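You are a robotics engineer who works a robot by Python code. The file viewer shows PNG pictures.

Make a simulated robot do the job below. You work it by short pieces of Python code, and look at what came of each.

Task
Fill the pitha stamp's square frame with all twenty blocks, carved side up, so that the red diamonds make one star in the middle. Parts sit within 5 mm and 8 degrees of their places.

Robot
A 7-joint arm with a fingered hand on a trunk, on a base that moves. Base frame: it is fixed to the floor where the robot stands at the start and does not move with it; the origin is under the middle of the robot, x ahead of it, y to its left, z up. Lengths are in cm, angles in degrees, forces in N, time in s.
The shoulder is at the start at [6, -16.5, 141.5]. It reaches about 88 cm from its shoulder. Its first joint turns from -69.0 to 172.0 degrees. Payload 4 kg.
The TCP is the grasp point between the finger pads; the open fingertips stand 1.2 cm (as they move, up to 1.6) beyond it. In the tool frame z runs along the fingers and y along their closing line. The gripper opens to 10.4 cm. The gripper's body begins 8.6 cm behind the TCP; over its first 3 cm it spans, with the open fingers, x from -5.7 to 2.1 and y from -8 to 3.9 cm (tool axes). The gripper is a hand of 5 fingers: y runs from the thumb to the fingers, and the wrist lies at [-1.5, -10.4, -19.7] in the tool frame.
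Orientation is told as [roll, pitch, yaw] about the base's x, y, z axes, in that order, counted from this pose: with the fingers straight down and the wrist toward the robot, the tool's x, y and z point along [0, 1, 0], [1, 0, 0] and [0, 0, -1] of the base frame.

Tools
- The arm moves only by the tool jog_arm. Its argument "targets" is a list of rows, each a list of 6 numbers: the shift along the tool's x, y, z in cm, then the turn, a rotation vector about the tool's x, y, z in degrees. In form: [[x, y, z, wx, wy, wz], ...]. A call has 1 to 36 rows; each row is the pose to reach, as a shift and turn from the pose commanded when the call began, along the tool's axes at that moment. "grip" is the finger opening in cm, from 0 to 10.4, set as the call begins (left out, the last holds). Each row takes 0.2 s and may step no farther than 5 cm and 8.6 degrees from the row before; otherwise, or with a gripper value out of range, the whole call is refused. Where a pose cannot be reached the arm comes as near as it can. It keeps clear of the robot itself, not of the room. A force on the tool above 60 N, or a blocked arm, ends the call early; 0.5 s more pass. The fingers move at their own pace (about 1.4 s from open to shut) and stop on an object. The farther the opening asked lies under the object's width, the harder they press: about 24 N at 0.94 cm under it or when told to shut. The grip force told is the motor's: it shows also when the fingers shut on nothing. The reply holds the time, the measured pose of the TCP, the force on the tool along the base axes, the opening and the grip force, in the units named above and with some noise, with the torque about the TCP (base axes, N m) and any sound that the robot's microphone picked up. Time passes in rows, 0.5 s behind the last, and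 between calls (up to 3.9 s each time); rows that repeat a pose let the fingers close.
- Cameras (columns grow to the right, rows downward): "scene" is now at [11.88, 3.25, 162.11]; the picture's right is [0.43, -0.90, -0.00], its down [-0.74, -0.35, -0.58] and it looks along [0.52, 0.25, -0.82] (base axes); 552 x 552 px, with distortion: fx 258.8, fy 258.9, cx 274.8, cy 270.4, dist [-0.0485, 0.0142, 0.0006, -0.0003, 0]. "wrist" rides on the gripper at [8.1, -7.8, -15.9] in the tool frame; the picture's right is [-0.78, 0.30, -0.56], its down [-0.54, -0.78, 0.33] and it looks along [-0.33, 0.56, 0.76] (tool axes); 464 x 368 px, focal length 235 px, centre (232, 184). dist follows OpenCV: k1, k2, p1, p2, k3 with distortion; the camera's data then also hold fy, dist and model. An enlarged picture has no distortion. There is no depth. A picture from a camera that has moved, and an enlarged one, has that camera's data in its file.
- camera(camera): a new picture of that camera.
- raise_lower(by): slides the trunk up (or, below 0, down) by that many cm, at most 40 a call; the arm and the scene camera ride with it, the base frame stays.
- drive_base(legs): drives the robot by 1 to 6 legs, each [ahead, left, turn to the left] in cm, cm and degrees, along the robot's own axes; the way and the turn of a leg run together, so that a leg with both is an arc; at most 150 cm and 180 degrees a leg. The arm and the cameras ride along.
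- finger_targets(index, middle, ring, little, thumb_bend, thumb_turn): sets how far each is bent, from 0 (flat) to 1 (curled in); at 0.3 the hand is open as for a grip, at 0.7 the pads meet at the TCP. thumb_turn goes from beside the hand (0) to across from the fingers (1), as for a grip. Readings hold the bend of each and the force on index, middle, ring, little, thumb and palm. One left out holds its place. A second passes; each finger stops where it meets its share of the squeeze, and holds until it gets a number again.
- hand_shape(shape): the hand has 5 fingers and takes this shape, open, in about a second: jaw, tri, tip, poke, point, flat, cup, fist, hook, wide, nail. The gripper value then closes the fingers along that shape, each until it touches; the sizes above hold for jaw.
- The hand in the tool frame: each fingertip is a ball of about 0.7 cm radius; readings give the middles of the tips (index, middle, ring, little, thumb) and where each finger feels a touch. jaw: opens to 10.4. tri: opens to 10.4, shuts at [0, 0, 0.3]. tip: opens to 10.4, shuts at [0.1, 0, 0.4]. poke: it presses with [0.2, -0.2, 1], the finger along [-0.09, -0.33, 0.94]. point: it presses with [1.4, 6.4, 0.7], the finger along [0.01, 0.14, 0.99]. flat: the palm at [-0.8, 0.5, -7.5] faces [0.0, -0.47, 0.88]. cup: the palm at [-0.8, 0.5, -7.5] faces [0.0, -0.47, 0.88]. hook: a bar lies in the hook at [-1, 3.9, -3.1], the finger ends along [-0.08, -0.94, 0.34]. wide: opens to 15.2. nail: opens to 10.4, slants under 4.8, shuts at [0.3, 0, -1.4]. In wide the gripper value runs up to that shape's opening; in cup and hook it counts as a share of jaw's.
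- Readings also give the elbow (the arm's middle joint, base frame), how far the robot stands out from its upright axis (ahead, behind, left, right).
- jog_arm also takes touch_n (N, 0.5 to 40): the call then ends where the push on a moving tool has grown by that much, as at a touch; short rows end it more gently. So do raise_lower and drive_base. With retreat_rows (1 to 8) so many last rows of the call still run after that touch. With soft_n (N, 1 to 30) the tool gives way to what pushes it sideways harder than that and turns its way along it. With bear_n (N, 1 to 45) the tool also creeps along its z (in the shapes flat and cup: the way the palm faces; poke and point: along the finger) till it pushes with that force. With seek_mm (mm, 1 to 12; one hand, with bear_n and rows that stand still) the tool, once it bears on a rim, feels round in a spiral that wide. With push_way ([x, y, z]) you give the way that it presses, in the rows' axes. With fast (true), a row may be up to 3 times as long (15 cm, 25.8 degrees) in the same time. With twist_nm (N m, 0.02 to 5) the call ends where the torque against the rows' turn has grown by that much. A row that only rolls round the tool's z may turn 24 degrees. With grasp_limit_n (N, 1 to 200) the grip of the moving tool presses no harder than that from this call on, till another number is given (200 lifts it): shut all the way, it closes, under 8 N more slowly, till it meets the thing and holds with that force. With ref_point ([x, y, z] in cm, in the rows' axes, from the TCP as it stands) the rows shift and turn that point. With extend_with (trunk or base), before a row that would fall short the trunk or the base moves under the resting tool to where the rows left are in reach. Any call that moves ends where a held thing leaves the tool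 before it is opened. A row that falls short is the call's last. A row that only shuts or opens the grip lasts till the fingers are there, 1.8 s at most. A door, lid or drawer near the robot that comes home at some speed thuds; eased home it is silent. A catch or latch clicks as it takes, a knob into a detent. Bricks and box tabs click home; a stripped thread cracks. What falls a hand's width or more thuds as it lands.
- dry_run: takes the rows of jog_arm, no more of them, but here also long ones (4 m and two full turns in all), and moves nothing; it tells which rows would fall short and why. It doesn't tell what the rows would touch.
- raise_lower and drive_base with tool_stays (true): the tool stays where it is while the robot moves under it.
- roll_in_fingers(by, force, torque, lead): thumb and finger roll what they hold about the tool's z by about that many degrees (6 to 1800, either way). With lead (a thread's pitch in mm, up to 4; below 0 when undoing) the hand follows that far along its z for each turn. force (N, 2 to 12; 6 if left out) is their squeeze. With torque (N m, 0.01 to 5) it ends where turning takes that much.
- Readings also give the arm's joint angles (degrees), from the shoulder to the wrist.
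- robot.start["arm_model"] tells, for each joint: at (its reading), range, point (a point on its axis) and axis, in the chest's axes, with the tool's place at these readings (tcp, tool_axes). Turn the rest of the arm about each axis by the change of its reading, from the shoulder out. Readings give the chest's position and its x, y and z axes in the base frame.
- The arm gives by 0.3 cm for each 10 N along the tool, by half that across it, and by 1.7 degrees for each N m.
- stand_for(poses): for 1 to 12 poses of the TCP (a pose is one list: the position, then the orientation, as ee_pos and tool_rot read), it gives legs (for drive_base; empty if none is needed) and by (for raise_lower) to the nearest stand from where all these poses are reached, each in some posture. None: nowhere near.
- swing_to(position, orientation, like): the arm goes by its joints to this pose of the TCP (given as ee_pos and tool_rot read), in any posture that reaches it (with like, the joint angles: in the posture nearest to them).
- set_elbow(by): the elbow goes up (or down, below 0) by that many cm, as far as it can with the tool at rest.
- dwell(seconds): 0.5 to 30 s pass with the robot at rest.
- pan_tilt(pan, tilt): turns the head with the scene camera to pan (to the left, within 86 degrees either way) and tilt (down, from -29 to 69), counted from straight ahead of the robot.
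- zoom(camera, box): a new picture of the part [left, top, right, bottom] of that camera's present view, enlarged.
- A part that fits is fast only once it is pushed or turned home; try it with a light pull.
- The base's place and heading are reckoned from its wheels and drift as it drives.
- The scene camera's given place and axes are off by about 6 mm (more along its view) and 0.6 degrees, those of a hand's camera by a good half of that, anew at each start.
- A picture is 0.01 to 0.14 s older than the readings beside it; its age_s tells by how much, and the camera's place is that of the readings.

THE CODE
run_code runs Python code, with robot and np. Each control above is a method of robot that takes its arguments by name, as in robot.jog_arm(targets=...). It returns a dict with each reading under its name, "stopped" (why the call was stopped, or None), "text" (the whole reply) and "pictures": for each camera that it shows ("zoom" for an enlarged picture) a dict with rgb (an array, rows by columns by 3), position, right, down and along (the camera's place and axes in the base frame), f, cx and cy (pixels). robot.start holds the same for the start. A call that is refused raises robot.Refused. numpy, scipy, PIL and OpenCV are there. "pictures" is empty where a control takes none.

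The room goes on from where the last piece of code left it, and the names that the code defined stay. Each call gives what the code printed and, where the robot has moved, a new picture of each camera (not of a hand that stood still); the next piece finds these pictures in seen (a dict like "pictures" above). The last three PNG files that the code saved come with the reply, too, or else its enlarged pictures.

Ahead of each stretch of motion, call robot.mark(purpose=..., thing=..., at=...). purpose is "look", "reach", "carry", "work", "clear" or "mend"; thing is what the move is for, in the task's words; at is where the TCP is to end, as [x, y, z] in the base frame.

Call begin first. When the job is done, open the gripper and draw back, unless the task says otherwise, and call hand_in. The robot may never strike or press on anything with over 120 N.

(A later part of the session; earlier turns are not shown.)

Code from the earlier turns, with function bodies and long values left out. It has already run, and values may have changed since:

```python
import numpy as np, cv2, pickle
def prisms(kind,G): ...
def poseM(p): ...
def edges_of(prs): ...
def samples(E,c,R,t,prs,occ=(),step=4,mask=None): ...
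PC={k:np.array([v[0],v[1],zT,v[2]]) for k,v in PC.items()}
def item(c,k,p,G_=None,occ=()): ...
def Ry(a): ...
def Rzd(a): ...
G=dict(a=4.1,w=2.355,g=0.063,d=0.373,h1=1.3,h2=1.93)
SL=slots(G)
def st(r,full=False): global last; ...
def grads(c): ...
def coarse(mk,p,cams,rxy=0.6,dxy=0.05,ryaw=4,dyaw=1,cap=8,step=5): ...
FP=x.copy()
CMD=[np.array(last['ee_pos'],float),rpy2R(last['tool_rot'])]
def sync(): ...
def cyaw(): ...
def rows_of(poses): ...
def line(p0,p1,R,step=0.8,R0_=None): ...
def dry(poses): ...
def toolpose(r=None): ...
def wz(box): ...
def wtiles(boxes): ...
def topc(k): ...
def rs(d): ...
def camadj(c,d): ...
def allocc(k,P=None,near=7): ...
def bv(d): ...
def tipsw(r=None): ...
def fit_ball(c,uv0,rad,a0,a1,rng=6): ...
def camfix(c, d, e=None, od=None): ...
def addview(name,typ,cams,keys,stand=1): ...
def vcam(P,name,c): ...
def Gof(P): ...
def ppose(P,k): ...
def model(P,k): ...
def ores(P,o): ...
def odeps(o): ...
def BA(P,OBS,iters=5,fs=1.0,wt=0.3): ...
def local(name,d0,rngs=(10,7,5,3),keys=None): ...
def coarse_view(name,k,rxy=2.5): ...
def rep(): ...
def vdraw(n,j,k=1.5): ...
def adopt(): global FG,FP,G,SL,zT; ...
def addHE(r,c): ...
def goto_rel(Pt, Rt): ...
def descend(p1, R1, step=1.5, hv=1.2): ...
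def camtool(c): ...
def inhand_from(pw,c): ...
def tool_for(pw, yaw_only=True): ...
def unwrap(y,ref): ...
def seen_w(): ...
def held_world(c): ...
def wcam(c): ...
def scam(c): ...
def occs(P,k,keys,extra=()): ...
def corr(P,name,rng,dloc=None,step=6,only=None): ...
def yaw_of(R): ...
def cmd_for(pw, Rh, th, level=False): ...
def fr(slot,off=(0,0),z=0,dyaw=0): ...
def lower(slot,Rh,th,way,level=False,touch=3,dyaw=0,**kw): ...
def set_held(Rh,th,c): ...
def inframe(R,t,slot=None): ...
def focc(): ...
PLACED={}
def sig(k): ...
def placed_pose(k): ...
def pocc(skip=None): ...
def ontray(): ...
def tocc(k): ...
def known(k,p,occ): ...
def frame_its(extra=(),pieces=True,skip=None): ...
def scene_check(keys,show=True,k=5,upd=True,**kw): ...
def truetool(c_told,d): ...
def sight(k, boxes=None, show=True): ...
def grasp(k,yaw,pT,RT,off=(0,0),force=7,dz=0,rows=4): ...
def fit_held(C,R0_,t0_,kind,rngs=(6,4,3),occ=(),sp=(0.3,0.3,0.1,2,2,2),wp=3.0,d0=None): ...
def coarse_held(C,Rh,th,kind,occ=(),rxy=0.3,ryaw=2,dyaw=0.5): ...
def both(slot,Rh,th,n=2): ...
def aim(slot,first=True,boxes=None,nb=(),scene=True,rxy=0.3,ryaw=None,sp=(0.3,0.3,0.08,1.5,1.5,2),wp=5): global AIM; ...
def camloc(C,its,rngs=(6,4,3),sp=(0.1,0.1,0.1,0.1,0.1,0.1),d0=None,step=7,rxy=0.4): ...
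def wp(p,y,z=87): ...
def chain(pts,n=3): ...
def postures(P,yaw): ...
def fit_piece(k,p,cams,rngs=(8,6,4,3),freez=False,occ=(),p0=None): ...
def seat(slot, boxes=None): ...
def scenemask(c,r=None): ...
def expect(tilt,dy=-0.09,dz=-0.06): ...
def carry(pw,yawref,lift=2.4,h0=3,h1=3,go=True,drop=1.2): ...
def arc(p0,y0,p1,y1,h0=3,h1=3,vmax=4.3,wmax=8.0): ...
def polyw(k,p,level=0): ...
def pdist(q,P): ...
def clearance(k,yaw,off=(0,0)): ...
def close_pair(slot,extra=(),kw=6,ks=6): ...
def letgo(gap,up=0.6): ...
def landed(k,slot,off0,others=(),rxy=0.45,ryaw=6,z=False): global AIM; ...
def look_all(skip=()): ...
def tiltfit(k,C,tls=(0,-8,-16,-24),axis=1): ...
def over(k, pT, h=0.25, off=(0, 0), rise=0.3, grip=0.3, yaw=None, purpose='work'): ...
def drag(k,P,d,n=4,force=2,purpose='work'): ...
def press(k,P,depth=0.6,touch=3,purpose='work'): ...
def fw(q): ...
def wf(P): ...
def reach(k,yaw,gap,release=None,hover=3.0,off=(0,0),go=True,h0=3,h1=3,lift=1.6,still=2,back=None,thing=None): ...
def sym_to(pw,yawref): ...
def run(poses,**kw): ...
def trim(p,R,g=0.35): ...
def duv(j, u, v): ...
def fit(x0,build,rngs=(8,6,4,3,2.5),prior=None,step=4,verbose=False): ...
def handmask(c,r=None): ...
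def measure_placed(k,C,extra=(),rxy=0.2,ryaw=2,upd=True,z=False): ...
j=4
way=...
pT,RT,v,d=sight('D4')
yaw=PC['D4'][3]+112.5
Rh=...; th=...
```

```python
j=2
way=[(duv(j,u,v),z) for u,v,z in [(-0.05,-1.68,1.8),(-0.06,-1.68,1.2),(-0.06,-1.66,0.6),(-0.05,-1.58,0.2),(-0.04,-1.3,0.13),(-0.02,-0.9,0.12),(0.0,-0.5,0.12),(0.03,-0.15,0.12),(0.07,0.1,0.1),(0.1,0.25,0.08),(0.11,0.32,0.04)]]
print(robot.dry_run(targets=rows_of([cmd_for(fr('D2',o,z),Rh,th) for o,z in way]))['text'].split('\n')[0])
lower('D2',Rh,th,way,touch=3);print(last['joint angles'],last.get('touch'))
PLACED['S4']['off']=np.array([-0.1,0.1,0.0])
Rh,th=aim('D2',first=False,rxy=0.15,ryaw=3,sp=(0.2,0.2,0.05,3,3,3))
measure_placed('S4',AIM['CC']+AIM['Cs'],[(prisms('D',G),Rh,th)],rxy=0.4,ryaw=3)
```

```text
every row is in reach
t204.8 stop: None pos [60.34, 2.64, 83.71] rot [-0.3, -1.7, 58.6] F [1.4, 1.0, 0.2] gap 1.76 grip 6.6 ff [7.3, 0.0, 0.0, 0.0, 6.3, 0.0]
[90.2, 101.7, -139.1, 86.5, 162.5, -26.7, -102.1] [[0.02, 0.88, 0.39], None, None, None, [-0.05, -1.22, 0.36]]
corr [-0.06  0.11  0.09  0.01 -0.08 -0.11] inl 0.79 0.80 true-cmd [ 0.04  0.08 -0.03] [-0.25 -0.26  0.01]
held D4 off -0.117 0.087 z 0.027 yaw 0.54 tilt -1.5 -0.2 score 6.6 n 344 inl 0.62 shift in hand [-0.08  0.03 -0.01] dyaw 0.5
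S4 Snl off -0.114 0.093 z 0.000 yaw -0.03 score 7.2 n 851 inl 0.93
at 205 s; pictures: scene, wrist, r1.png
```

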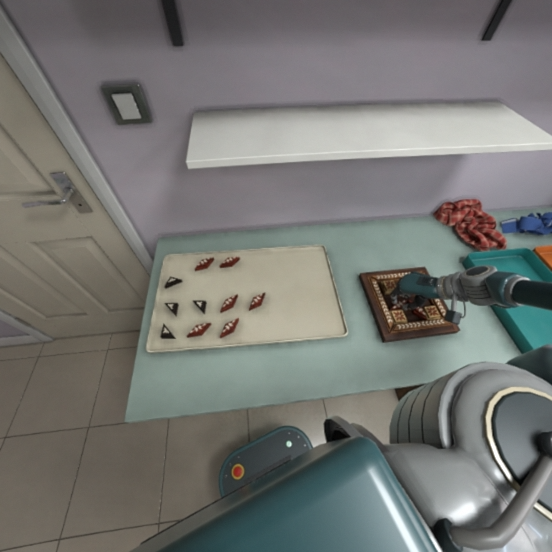

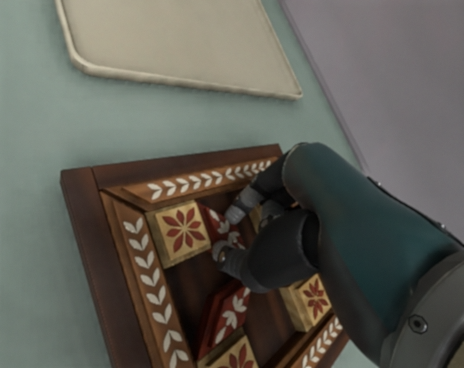

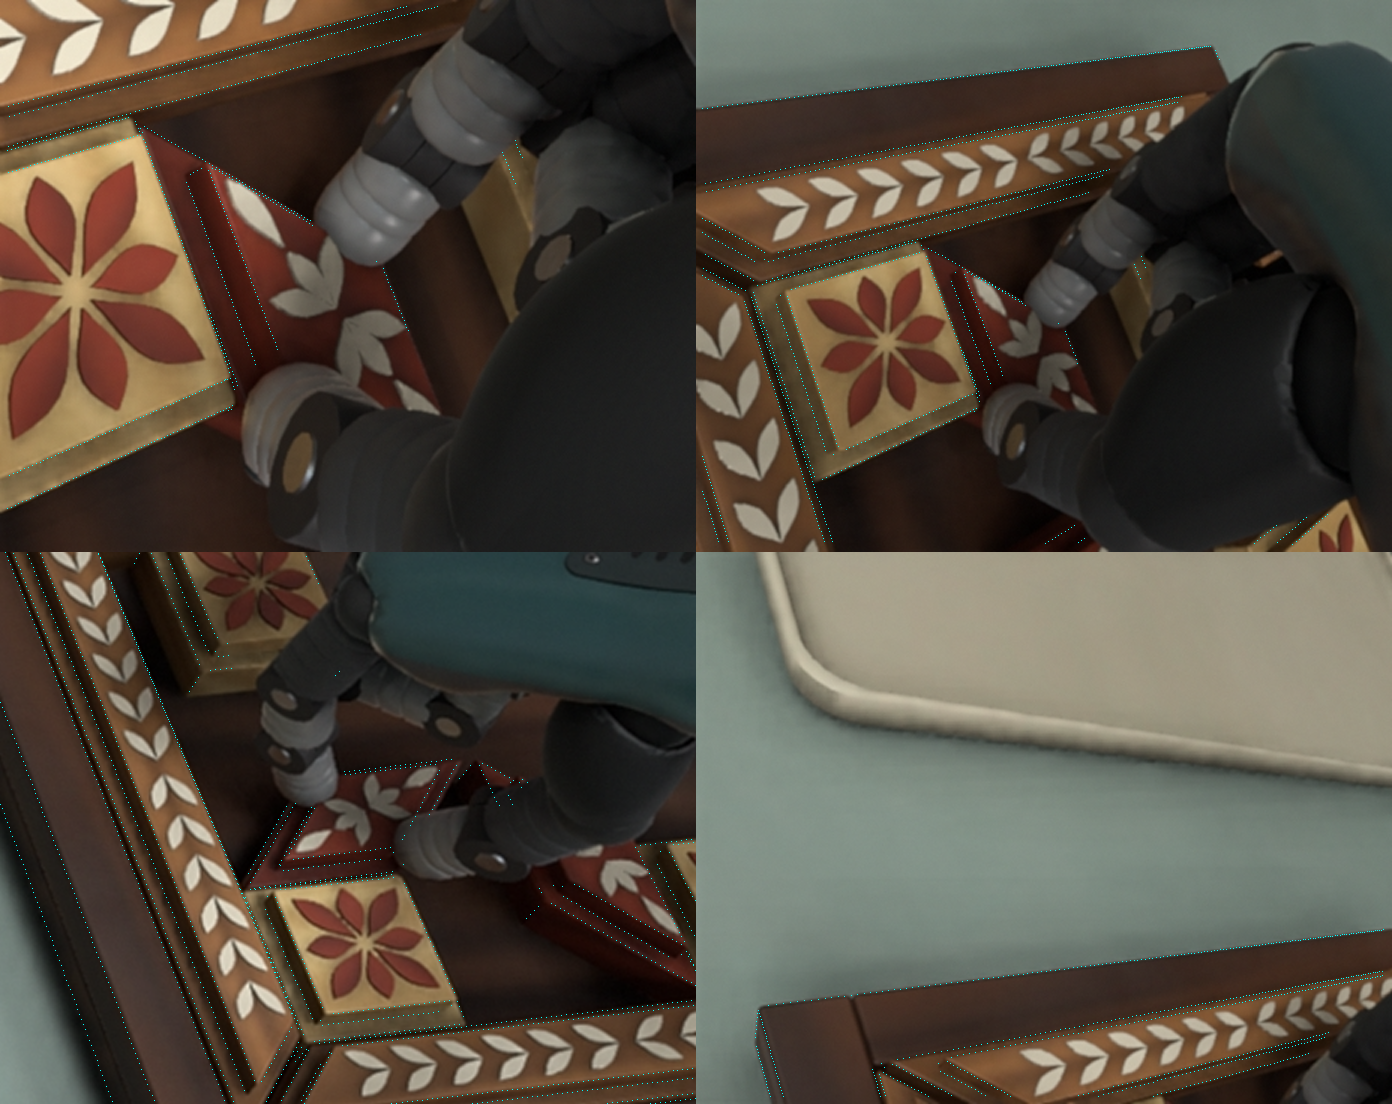

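```python
PLACED['D4']=dict(slot='D2',off=np.array([-0.14,0.1,0.3]))
yaw=PC['D2'][3]+112.5
reach('D2',yaw,3.2,release=2.6)
pT,RT,v,d=sight('D2');clearance('D2',yaw);trim(pT,RT)
```

```text
23 rows every row is in reach [69.59 56.22 86.04] 61.200753601911856
t206.7 stop: None pos [60.23, 2.56, 85.33] rot [0.0, -0.3, 58.8] F [0.2, 0.9, 0.3] gap 2.84 grip 0.1 ff [0.1, 0.0, 0.1, 0.0, 0.0, 0.0]
t211.5 stop: None pos [69.54, 56.15, 86.07] rot [0.1, -0.2, 60.9] F [0.7, -0.3, 1.0] gap 3.29 grip 0.0 ff [0.1, 0.1, 0.0, 0.0, 0.1, 0.1]
q [70.6, 36.0, -98.2, 70.3, 69.7, -30.0, 17.3] elbow [53.82, 19.21, 119.06]
corr [ 0.07  0.09 -0.06  0.    0.   -0.01] inl 0.74 D2 [ 69.59  56.21  80.57 -51.41] moved [-0.   -0.01  0.   -0.11] n 206 inl 0.73 true-cmd [-0.02 -0.05  0.03] [ 0.11 -0.29 -0.25]
tip clearance {0: (3.79, 'D3'), 4: (8.08, 'D3')}
at 212 s; pictures: scene, wrist, r1.png
```

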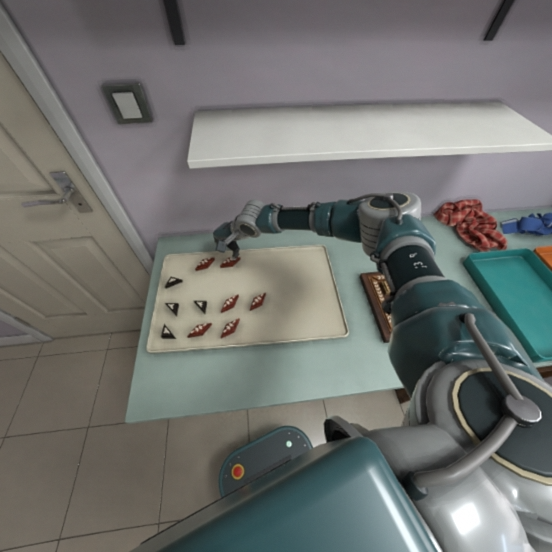

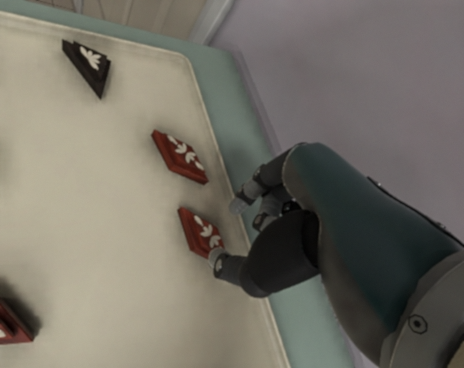

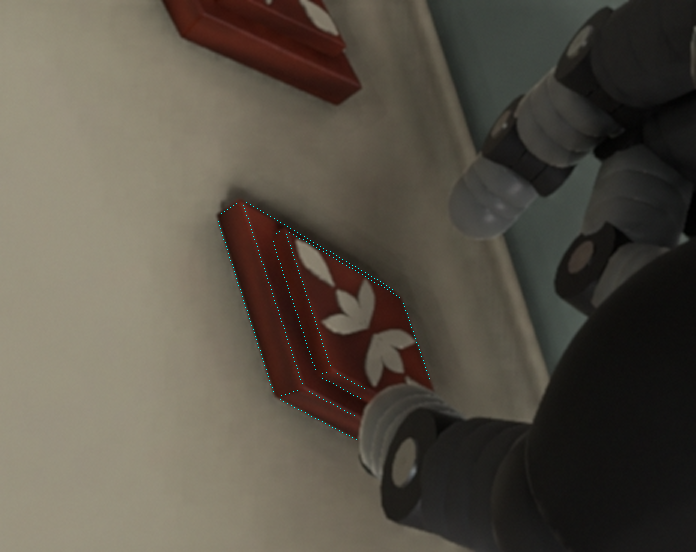

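```python
yaw=PC['D2'][3]+112.5
if grasp('D2',yaw,pT,RT,force=7) and 1.3<last['finger_gap']<2.2:
    expect(1.5,dy=-0.05)
    if carry(sym_to(fr('D0',duv(0,-0.08,-1.55),2.3),-30),-30):
        Rh,th=aim('D0',nb=['D4','D1','S3'],sp=(0.3,0.3,0.08,4,4,3))
```

```text
t212.8 stop: None pos [69.55, 56.31, 83.07] rot [0.1, 0.2, 61.5] F [0.6, -0.2, -1.1] gap 3.29 grip 0.0 ff [0.0, 0.0, 0.0, 0.0, 0.0, 0.0]
t214.9 stop: None pos [69.47, 56.23, 83.03] rot [0.0, 0.2, 61.5] F [0.2, -0.1, 0.4] gap 1.87 grip 6.9 ff [6.2, 0.1, 0.0, 0.1, 5.7, 0.1]
tips [-0.05, 1.52, 0.41] [-0.96, -0.24, -5.6] [0.06, -1.66, 0.23] touch [[0.04, 1.02, 0.44], None, None, None, [0.04, -1.13, 0.2]]
27 rows every row is in reach [66.37  0.27 85.94] [ -0.    -1.5  -29.87]
t221.3 stop: None pos [66.41, 0.1, 86.0] rot [-0.3, -1.6, -29.7] F [-0.2, -0.1, -0.3] gap 1.87 grip 7.0 ff [5.6, 0.0, 0.1, 0.0, 5.6, 0.0]
q [47.3, 95.1, -94.5, 102.6, 25.8, -47.0, 114.7] elbow [39.12, -8.74, 129.04] touch [[-0.02, 0.98, 0.46], None, None, None, [0.04, -1.11, 0.16]]
corr [-0.08 -0.04 -0.02 -0.04  0.    0.01] inl 0.79 0.75 true-cmd [ 0.03 -0.11  0.03] [-0.32 -0.13 -0.02]
held D2 off -0.070 -1.651 z 2.345 yaw 0.20 tilt -0.5 -0.0 score 6.3 n 470 inl 0.78 shift in hand [ 0.03 -0.01 -0.02] dyaw 0.2
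D4 D2 off -0.187 0.112 z 0.000 yaw 0.02 score 7.5 n 324 inl 0.76 
D1 D4 off -0.080 -0.165 z 0.000 yaw 0.77 score 7.3 n 248 inl 0.91 
S3 Sfl off 0.104 -1.269 z 0.000 yaw -0.06 score 6.1 n 619 inl 0.75
at 221 s; pictures: scene, wrist, r1.png
```

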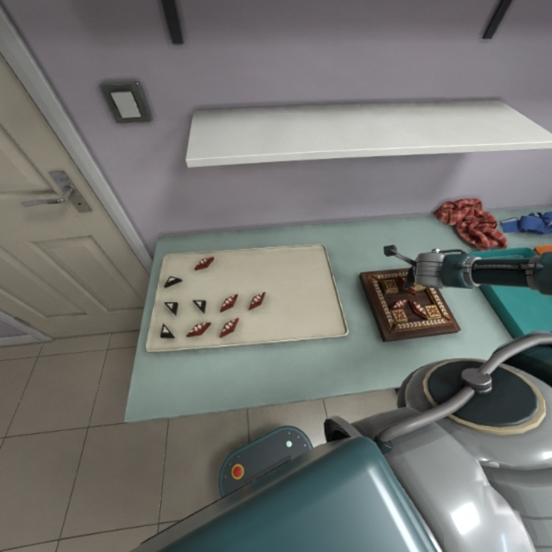

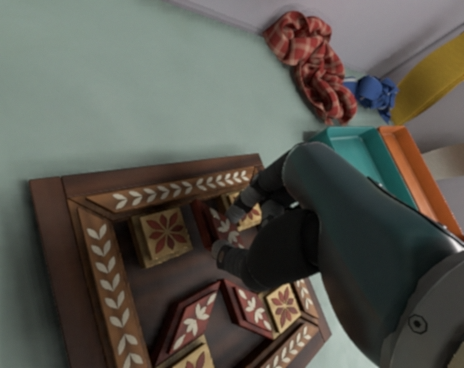

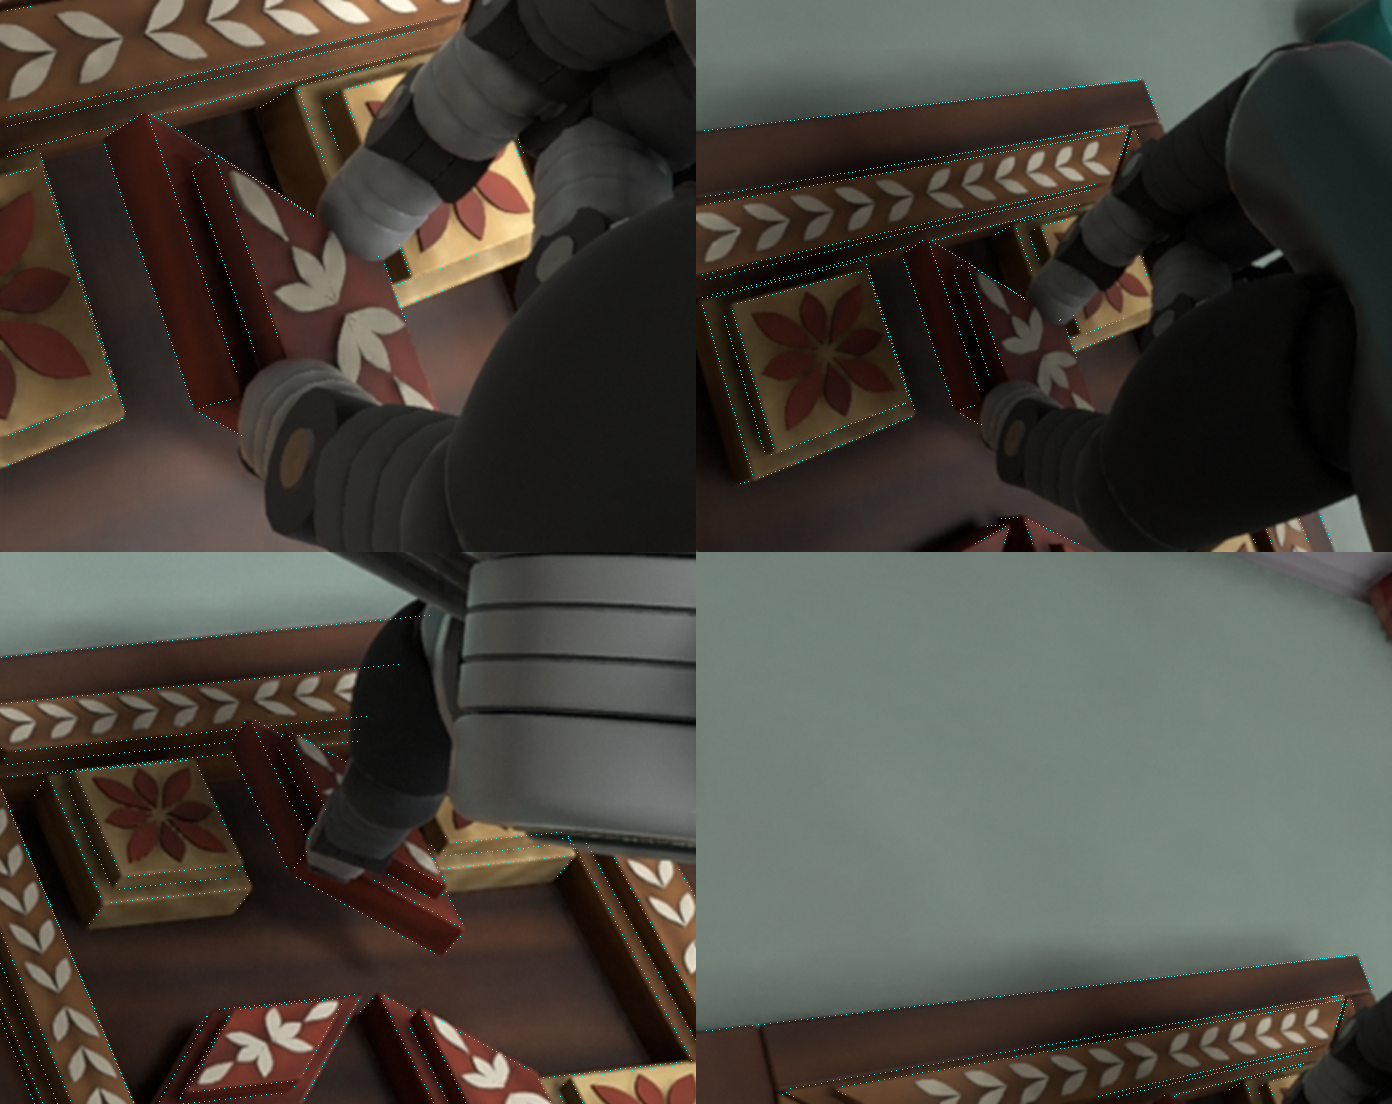

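```python
j=0
way=[(duv(j,u,v),z) for u,v,z in [(-0.05,-1.58,1.8),(-0.05,-1.55,1.2),(-0.05,-1.52,0.6),(-0.04,-1.42,0.2),(-0.03,-1.15,0.13),(-0.01,-0.8,0.12),(0.02,-0.45,0.12),(0.06,-0.12,0.12),(0.1,0.12,0.1),(0.13,0.26,0.08),(0.14,0.33,0.04)]]
lower('D0',Rh,th,way,touch=3);print(last['joint angles'],last.get('touch'))
PLACED['S3']['off']=np.array([0.1,0.1,0.0])
Rh,th=aim('D0',first=False,rxy=0.15,ryaw=3,sp=(0.2,0.2,0.05,3,3,3))
measure_placed('S3',AIM['CC']+AIM['Cs'],[(prisms('D',G),Rh,th)],rxy=0.4,ryaw=3)
```

```text
t223.9 stop: None pos [66.22, 1.96, 83.64] rot [-0.3, -1.7, -29.8] F [1.2, -1.0, 0.1] gap 1.86 grip 7.7 ff [6.5, 0.1, 0.0, 0.0, 5.1, 0.0]
[46.0, 91.0, -95.2, 101.7, 22.9, -49.2, 118.9] [[0.05, 1.0, 0.4], None, None, None, [-0.01, -1.09, 0.14]]
corr [-0.11  0.02 -0.05 -0.06  0.02  0.02] inl 0.82 0.74 true-cmd [ 0.05 -0.19  0.05] [-0.3  -0.25  0.11]
held D2 off 0.128 0.213 z 0.063 yaw 1.64 tilt -0.7 -0.8 score 5.0 n 307 inl 0.82 shift in hand [-0.04  0.01 -0.  ] dyaw 1.5
S3 Sfl off 0.102 0.093 z 0.000 yaw 0.12 score 6.1 n 806 inl 0.81
at 224 s; pictures: scene, wrist, r1.png
```

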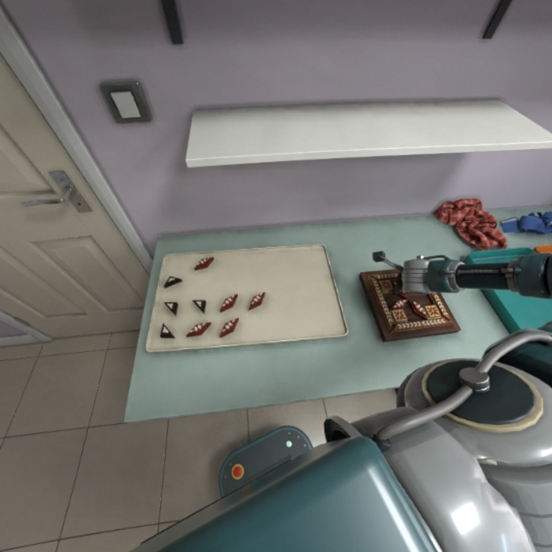

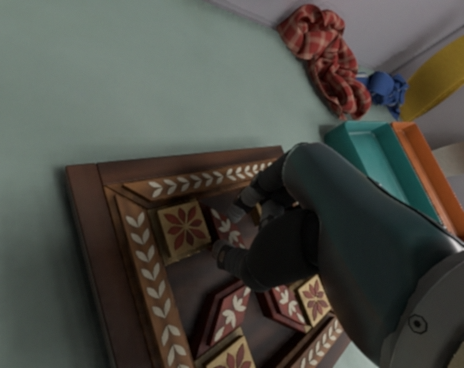

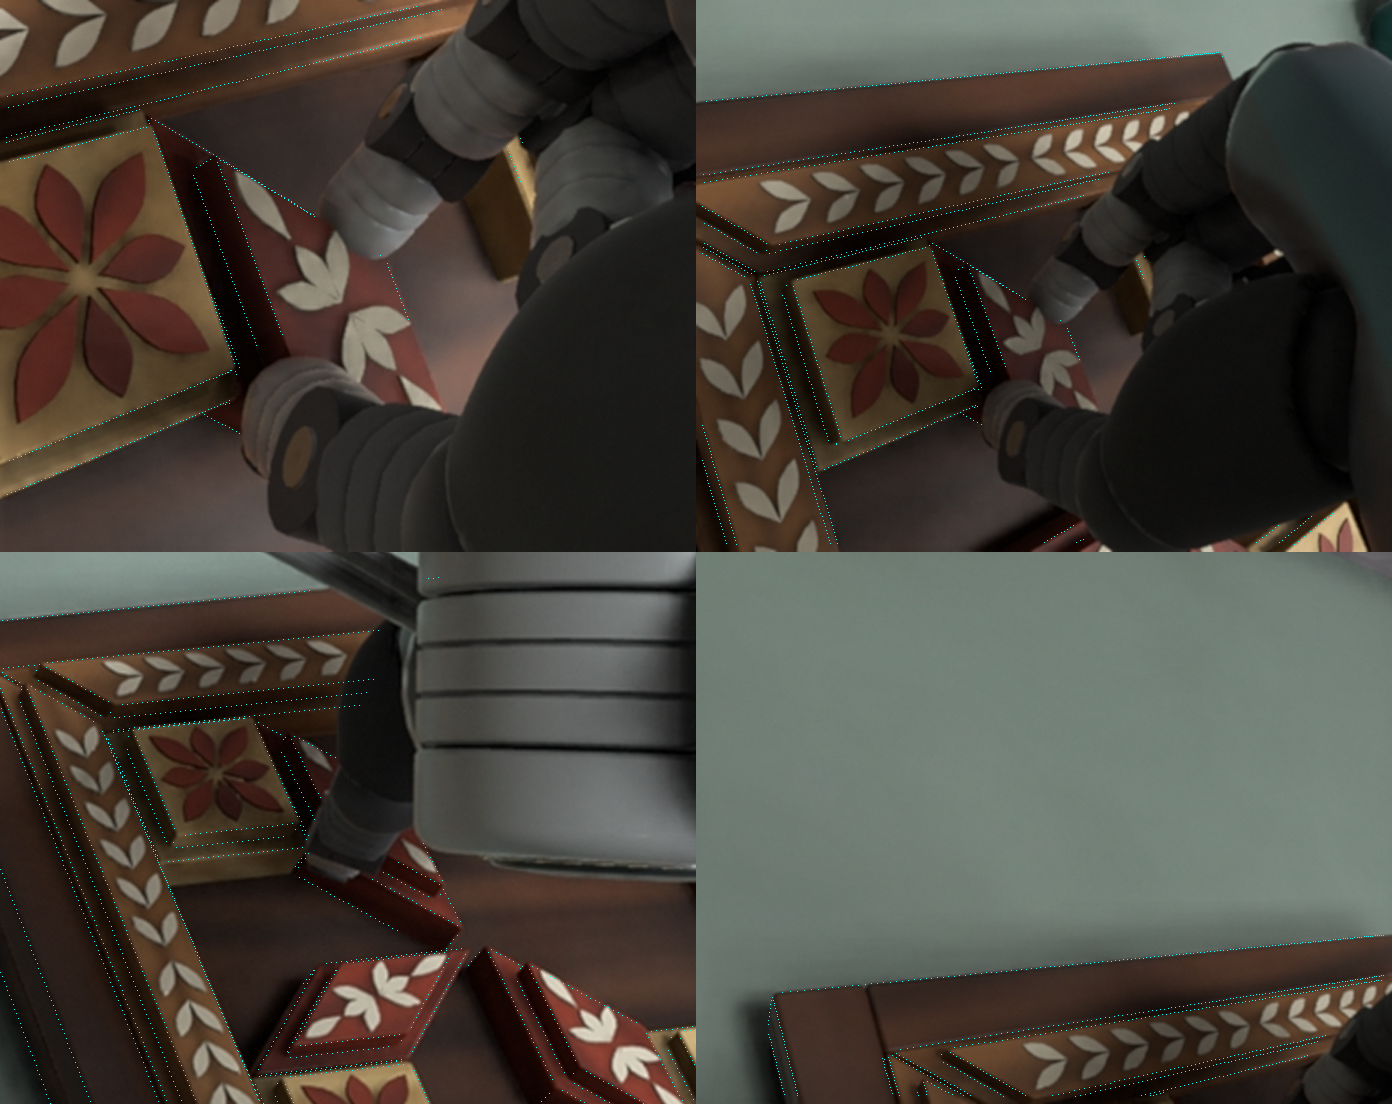

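```python
PLACED['D2']=dict(slot='D0',off=np.array([0.12,0.17,0.5]))
yaw=PC['D5'][3]+112.5
if reach('D5',yaw,3.2,release=2.7):
    pT,RT,v,d=sight('D5');clearance('D5',yaw);trim(pT,RT)
```

```text
21 rows every row is in reach [56.37 44.42 86.04] 81.92333456056548
t225.9 stop: None pos [66.08, 2.28, 85.36] rot [0.1, -0.2, -29.9] F [-0.4, 0.8, 0.2] gap 2.58 grip 0.1 ff [0.0, 0.1, 0.0, 0.0, 0.0, 0.0]
t230.3 stop: None pos [56.42, 44.38, 85.94] rot [-0.1, 0.2, 82.1] F [-0.4, 0.1, 0.1] gap 2.97 grip 0.2 ff [0.0, 0.1, 0.0, 0.0, 0.1, 0.0]
q [71.1, 58.4, -107.0, 103.5, 66.3, -24.3, 5.9] elbow [51.34, 6.48, 122.11]
corr [-0.06 -0.06 -0.14 -0.02 -0.    0.01] inl 0.74 D5 [ 56.38  44.4   80.57 -30.65] moved [ 0.02 -0.02  0.   -0.07] n 200 inl 0.76 true-cmd [-0.06 -0.09 -0.04] [0.05 0.21 0.08]
tip clearance {0: (4.2, 'D6'), 4: (8.73, 'D6')}
at 230 s; pictures: scene, wrist, r1.png
```

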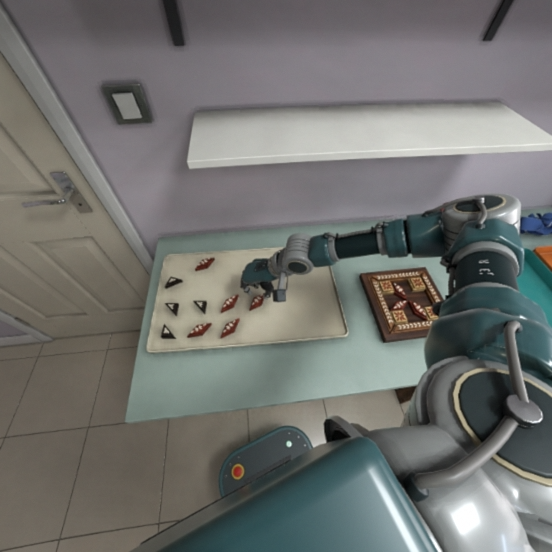

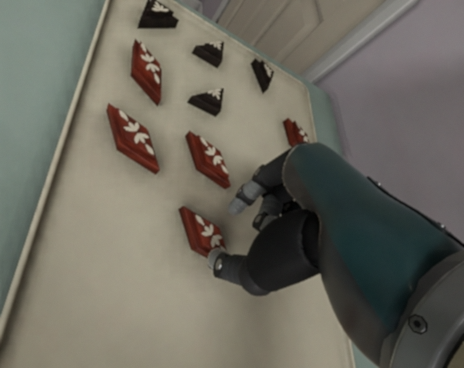

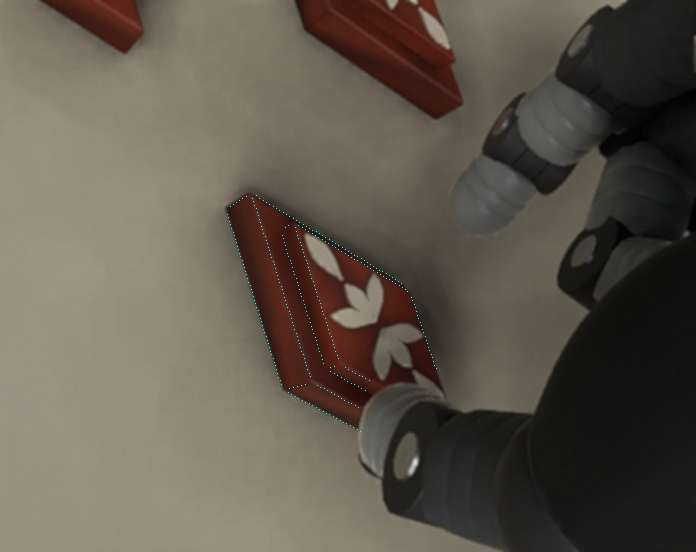

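```python
scene_check(['D2','D4','D1'],upd=True,rxy=0.15,ryaw=2)
yaw=PC['D5'][3]+112.5
if grasp('D5',yaw,pT,RT,force=7) and 1.3<last['finger_gap']<2.2:
    expect(1.5,dy=-0.05)
    if carry(sym_to(fr('D6',duv(6,0.0,0.0),2.3),60),60):
        Rh,th=aim('D6',nb=['D2','D1','S1'],sp=(0.3,0.3,0.08,4,4,3))
```

```text
scene corr [ 0.02  0.   -0.01 -0.   -0.   -0.  ] inl 0.83
D2 D0 off 0.090 0.208 z 0.000 yaw -0.59 score 7.6 n 80 inl 0.93 
D4 D2 off -0.199 0.087 z 0.000 yaw -0.61 score 7.8 n 93 inl 0.78 
D1 D4 off -0.090 -0.158 z 0.000 yaw 0.53 score 7.5 n 105 inl 0.91 
t231.4 stop: None pos [56.48, 44.43, 82.94] rot [-0.1, 0.2, 82.1] F [0.2, 0.9, 0.1] gap 2.97 grip 0.0 ff [0.1, 0.0, 0.1, 0.1, 0.1, 0.1]
t233.3 stop: None pos [56.47, 44.45, 82.99] rot [-0.1, 0.2, 82.1] F [0.6, -0.7, 0.1] gap 1.59 grip 6.7 ff [7.5, 0.0, 0.0, 0.0, 7.1, 0.0]
tips [0.08, 1.51, 0.3] [-0.81, -0.35, -5.71] [0.02, -1.73, 0.31] touch [[0.16, 1.11, 0.52], None, None, None, [-0.01, -1.12, 0.31]]
24 rows every row is in reach [65.32 -3.48 85.94] [ 0.   -1.5  60.13]
t239.1 stop: None pos [65.29, -3.49, 85.92] rot [-0.2, -1.4, 60.2] F [0.3, 0.4, 0.5] gap 1.34 grip 6.8 ff [7.1, 0.0, 0.1, 0.1, 6.9, 0.1]
q [94.9, 98.0, -140.1, 69.0, 163.4, -42.6, -103.2] elbow [36.61, -10.25, 126.51] touch [[0.11, 0.99, 0.41], None, None, None, [0.07, -1.05, 0.41]]
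corr [-0.09  0.09 -0.12 -0.03 -0.03 -0.07] inl 0.79 0.79 true-cmd [-0.02  0.07  0.03] [-0.4   0.19  0.08]
held D5 off -0.098 0.278 z 2.319 yaw -0.62 tilt -0.7 -0.6 score 6.8 n 506 inl 0.74 shift in hand [0.23 0.08 0.01] dyaw -0.7
D2 D0 off 0.080 0.201 z 0.000 yaw -0.15 score 6.5 n 515 inl 0.85 
D1 D4 off -0.106 -0.184 z 0.000 yaw 0.19 score 6.9 n 464 inl 0.87 
S1 Sfr off 0.068 -0.076 z 0.000 yaw 0.07 score 7.2 n 148 inl 0.93
at 239 s; pictures: scene, wrist, sc.png, r1.png
```

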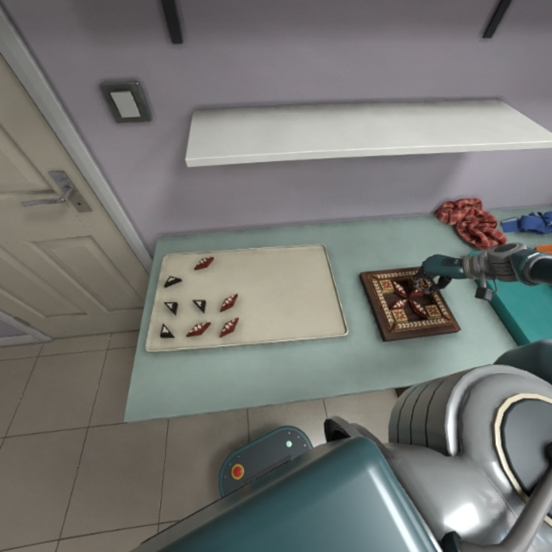

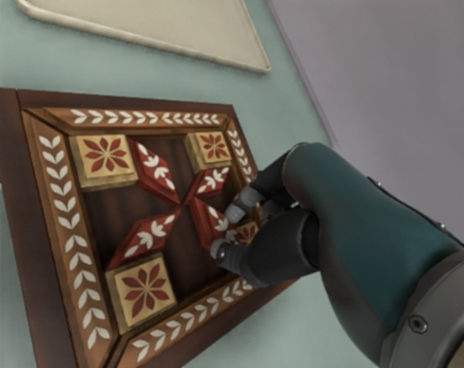

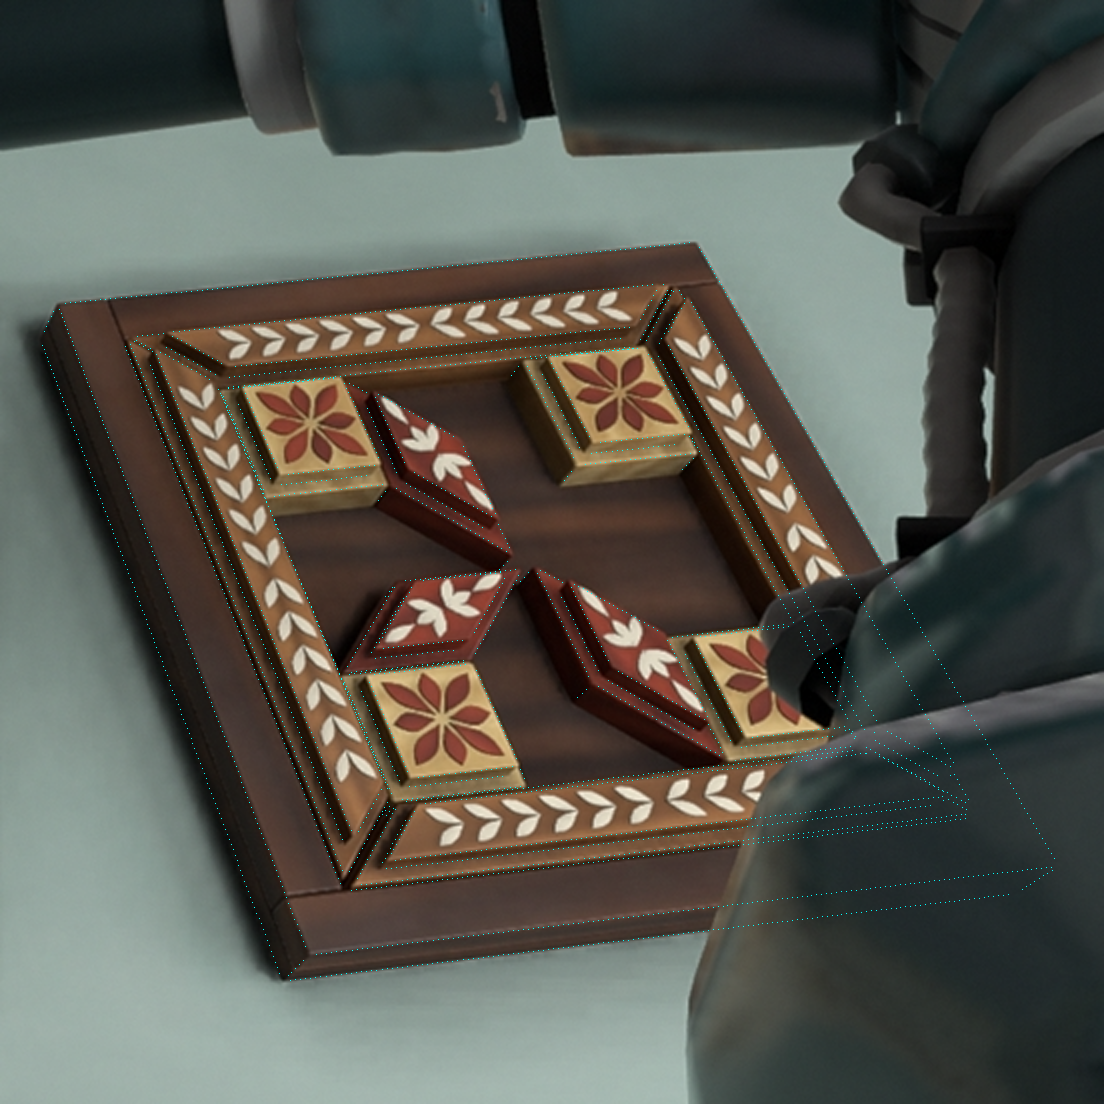

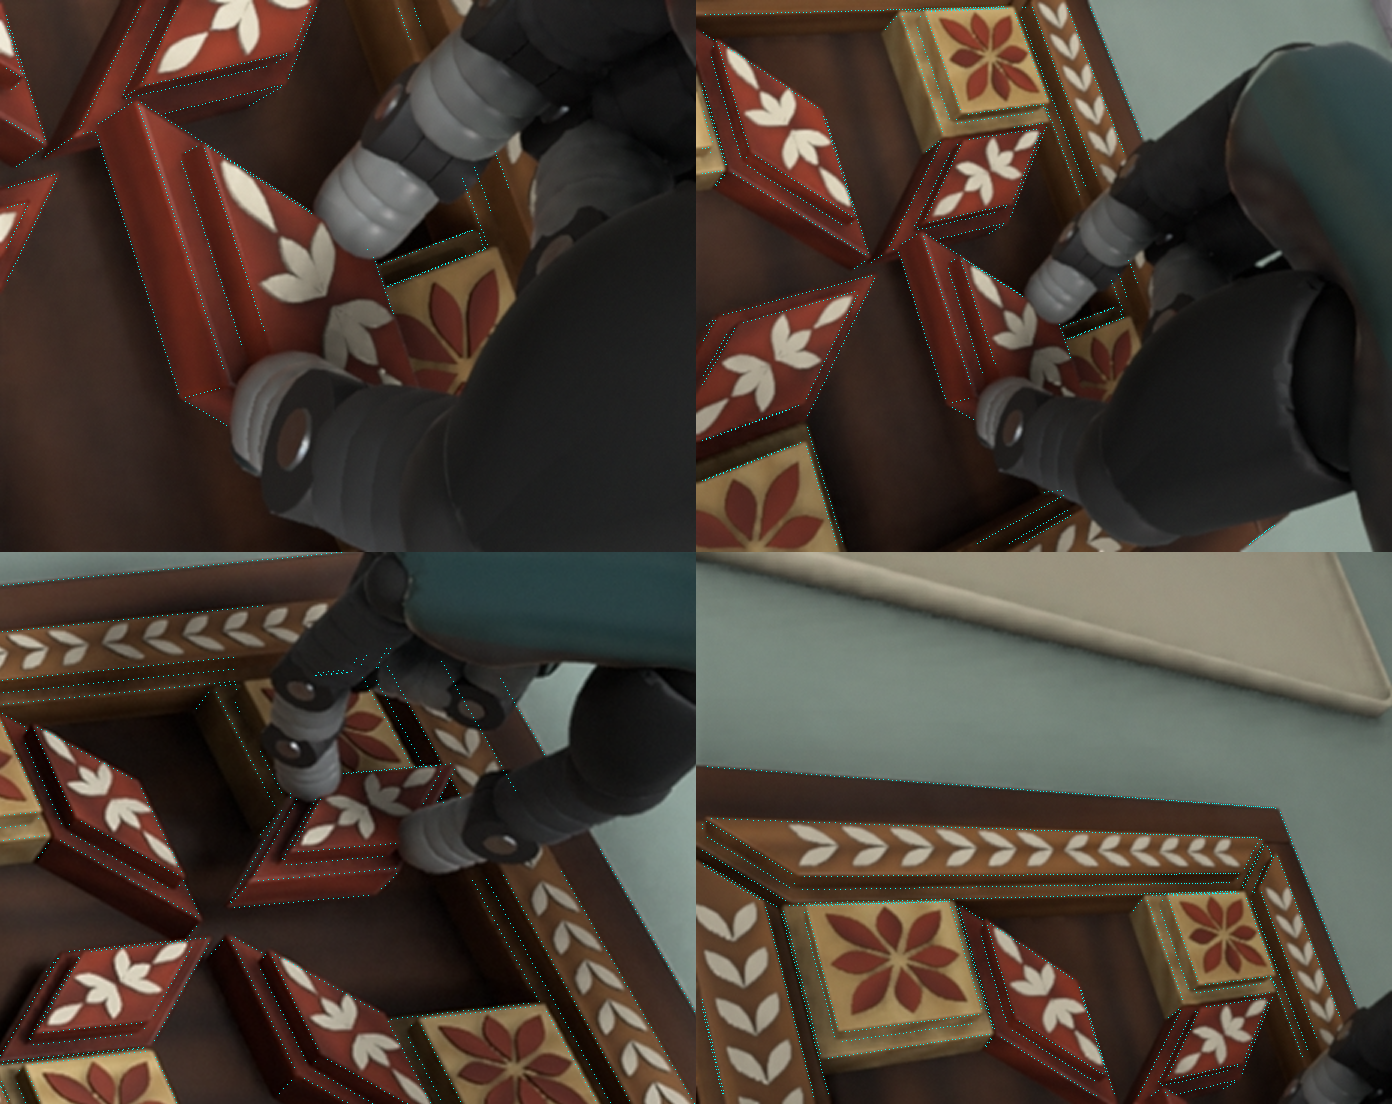

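```python
j=6;print(last['fingertips'])
way=[(duv(j,u,v),z) for u,v,z in [(-0.05,-0.05,2.1),(0.0,-0.03,1.7),(0.0,-0.03,1.2),(0.01,-0.02,0.7),(0.03,0.03,0.25),(0.07,0.12,0.12),(0.11,0.24,0.08),(0.12,0.31,0.04)]]
print(robot.dry_run(targets=rows_of([cmd_for(fr('D6',o,z),Rh,th) for o,z in way]))['text'].split('\n')[0])
lower('D6',Rh,th,way,touch=3);print(last['joint angles'],last.get('touch'))
Rh,th=aim('D6',first=False,nb=['S1'],rxy=0.15,ryaw=3,sp=(0.2,0.2,0.05,3,3,3))
```

```text
[[0.08, 1.51, 0.3], [-0.81, -0.11, -5.89], [-2.52, -0.52, -6.5], [-3.75, -0.54, -7.07], [0.18, -1.58, 0.41]]
would fall short: row 1, 2, 3, 4, 5, 6, 7, 8 (row 1: joint 3, 5 at its end (1 is at the shoulder); short by 0.4 cm and 1.0 degrees; another posture of the arm reaches the last pose; with extend_with the robot looks for a place from which the rows are in reach)
t240.2 stop: None pos [65.37, -3.54, 86.1] rot [-0.2, -1.4, 60.2] F [0.2, 0.3, 0.0] gap 1.34 grip 6.8 ff [7.0, 0.1, 0.0, 0.0, 6.9, 0.0]
[94.7, 98.3, -139.5, 69.2, 162.8, -42.7, -102.8] [[0.14, 0.98, 0.4], None, None, None, [0.14, -1.11, 0.42]]
corr [-0.09  0.06 -0.   -0.03 -0.04 -0.07] inl 0.81 0.79 true-cmd [-0.54  0.31  2.43] [-0.33  0.13 -0.49]
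held D5 off -0.121 0.262 z 2.442 yaw -0.55 tilt -0.7 -0.7 score 6.7 n 505 inl 0.74 shift in hand [-0.  0.  0.] dyaw 0.0
S1 Sfr off 0.082 -0.078 z 0.000 yaw 0.06 score 7.2 n 146 inl 0.92
at 240 s; pictures: scene, wrist, r1.png
```

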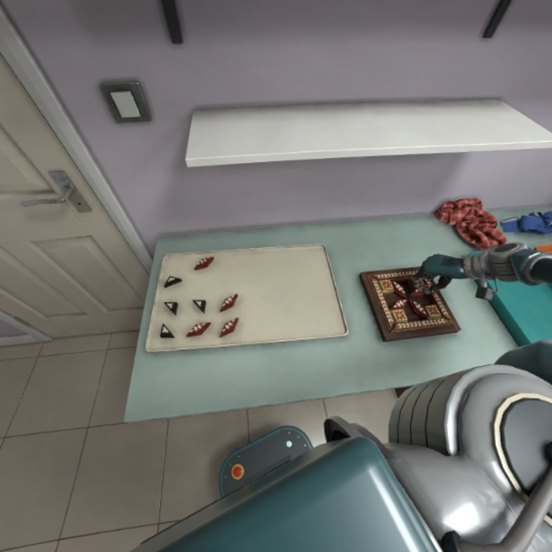

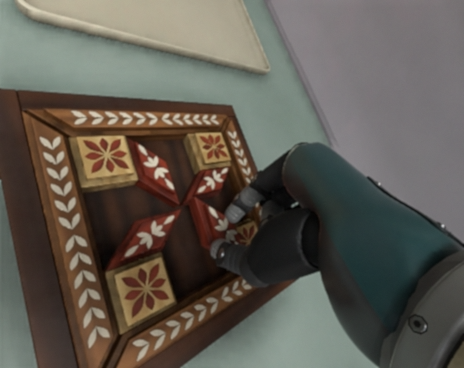

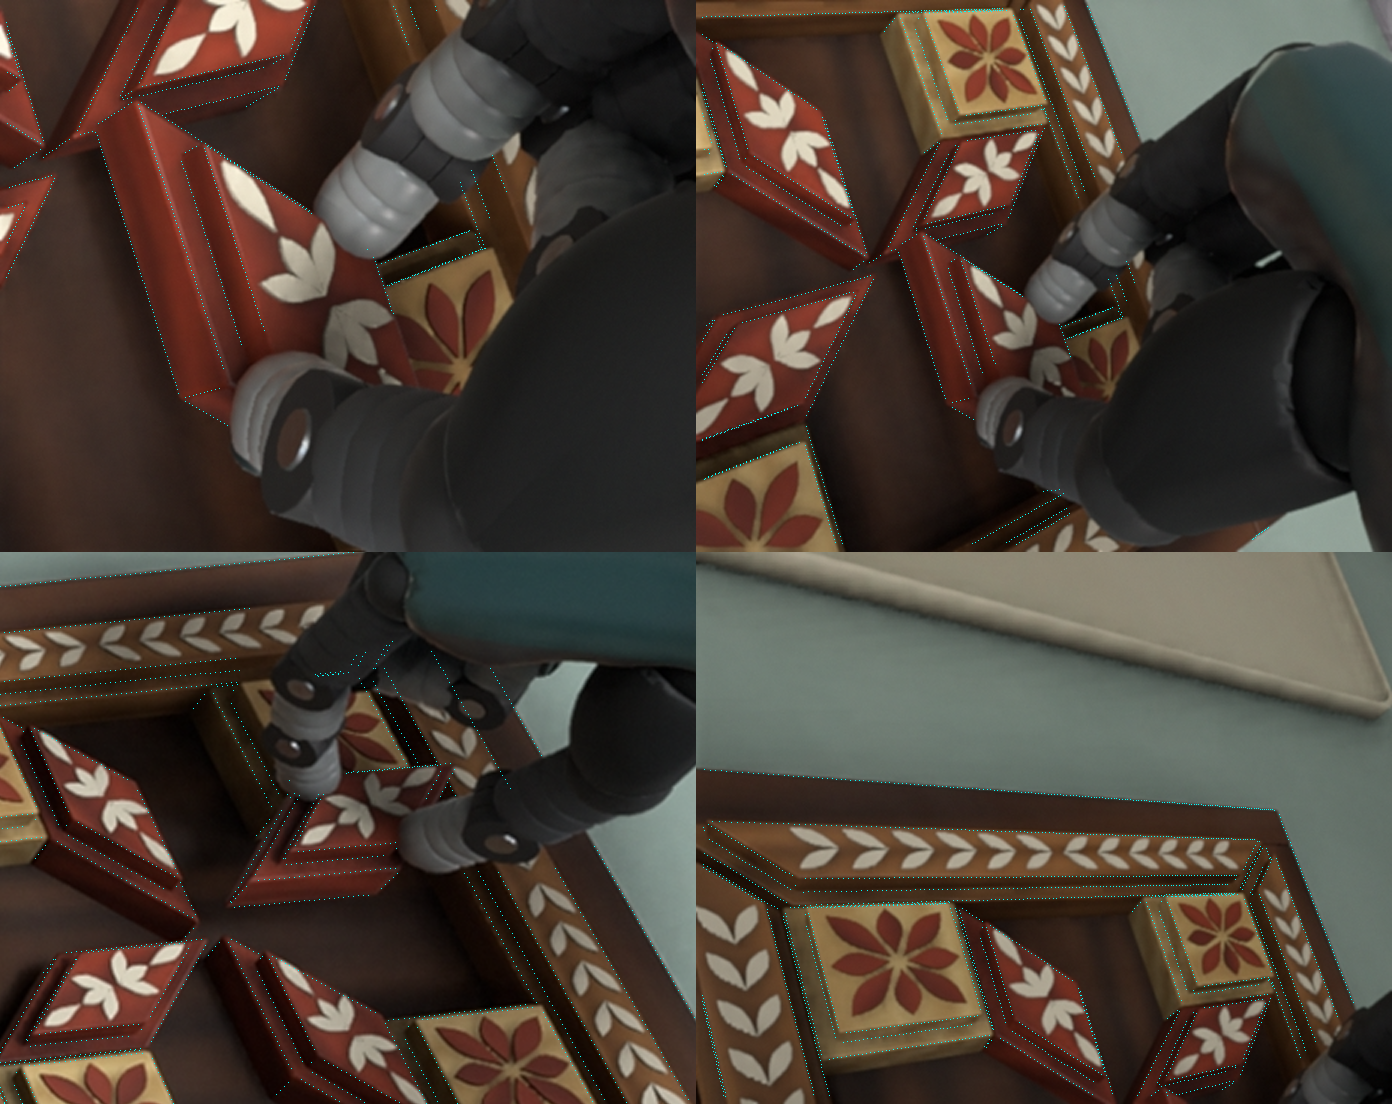

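```python
print(last['text'].split('\n')[-1])
p,R=camtool(AIM['Wt']);CMD[0]=p.copy();CMD[1]=R.copy()
Q=postures(p-[0,0,2.3],60);print(Q[Q[:,5]<0].round(0))
```

```text
head pan, tilt: [-24.9, 54.0]
[[  84.   47.  138.   67.  -80.  -79. -148.   54.   10.  124.]
 [  89.   51.  142.   67.  -88.  -73. -149.   53.    8.  126.]
 [  94.   55.  147.   67.  -97.  -67. -149.   53.    6.  128.]
 [ -59.   79.   18.   67.  153.  -43.  -98.   37.  -11.  124.]
 [ -51.   74.   19.   67.  140.  -46.  -91.   35.  -11.  121.]
 [ -45.   69.   22.   67.  128.  -50.  -86.   33.  -11.  119.]
 [ -40.   65.   25.   67.  118.  -55.  -82.   32.  -10.  116.]
 [ -34.   60.   29.   67.  108.  -60.  -79.   31.  -10.  114.]
 [ -29.   55.   33.   67.   99.  -66.  -78.   31.   -8.  111.]
 [ -24.   51.   38.   67.   91.  -71.  -77.   30.   -7.  109.]
 [ -19.   47.   42.   67.   83.  -77.  -77.   31.   -5.  107.]
 [ -14.   43.   47.   67.   75.  -83.  -79.   31.   -3.  105.]
 [  -8.   39.   52.   67.   66.  -88.  -81.   32.   -1.  103.]
 [  -3.   36.   57.   67.   58.  -93.  -83.   33.    2.  102.]
 [   3.   34.   62.   67.   50.  -97.  -87.   34.    4.  101.]
 [   9.   31.   67.   67.   41. -102.  -91.   36.    6.  101.]
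 [  15.   30.   73.   67.   31. -105.  -95.   38.    8.  101.]
 [  20.   28.   79.   67.   22. -107. -101.   40.   10.  101.]
 [  26.   27.   84.   67.   12. -109. -106.   42.   12.  102.]
 [  32.   27.   90.   67.    1. -110. -112.   44.   14.  103.]
 [  38.   27.   96.   67.   -9. -109. -118.   46.   15.  105.]
 [  44.   28.  101.   67.  -19. -108. -124.   48.   16.  107.]
 [  50.   30.  107.   67.  -29. -106. -129.   50.   16.  109.]
 [  56.   31.  112.   67.  -38. -103. -134.   51.   16.  112.]
 [  62.   34.  118.   67.  -47.  -99. -139.   52.   16.  114.]
 [  68.   36.  123.   67.  -56.  -94. -142.   53.   15.  117.]
 [  73.   39.  128.   67.  -64.  -89. -145.   54.   13.  120.]
 [  78.   43.  133.   67.  -72.  -84. -147.   54.   12.  122.]
 [ -64.  106.  -19.   67. -137.  -47. -137.   47.   -3.  130.]
 [ -56.  101.  -18.   67. -149.  -44. -130.   45.   -5.  130.]
 [ -43.   96.  -23.   67. -163.  -42. -123.   42.   -7.  129.]
 [ 151.  125. -147.   67.   99.  -66.  -78.   31.   -8.  111.]
 [ 156.  129. -142.   67.   91.  -71.  -77.   30.   -7.  109.]
 [ 161.  133. -138.   67.   83.  -77.  -77.   31.   -5.  107.]
 [ 166.  137. -133.   67.   75.  -83.  -79.   31.   -3.  105.]]
at 240 s; pictures: none, as the robot has not moved
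```

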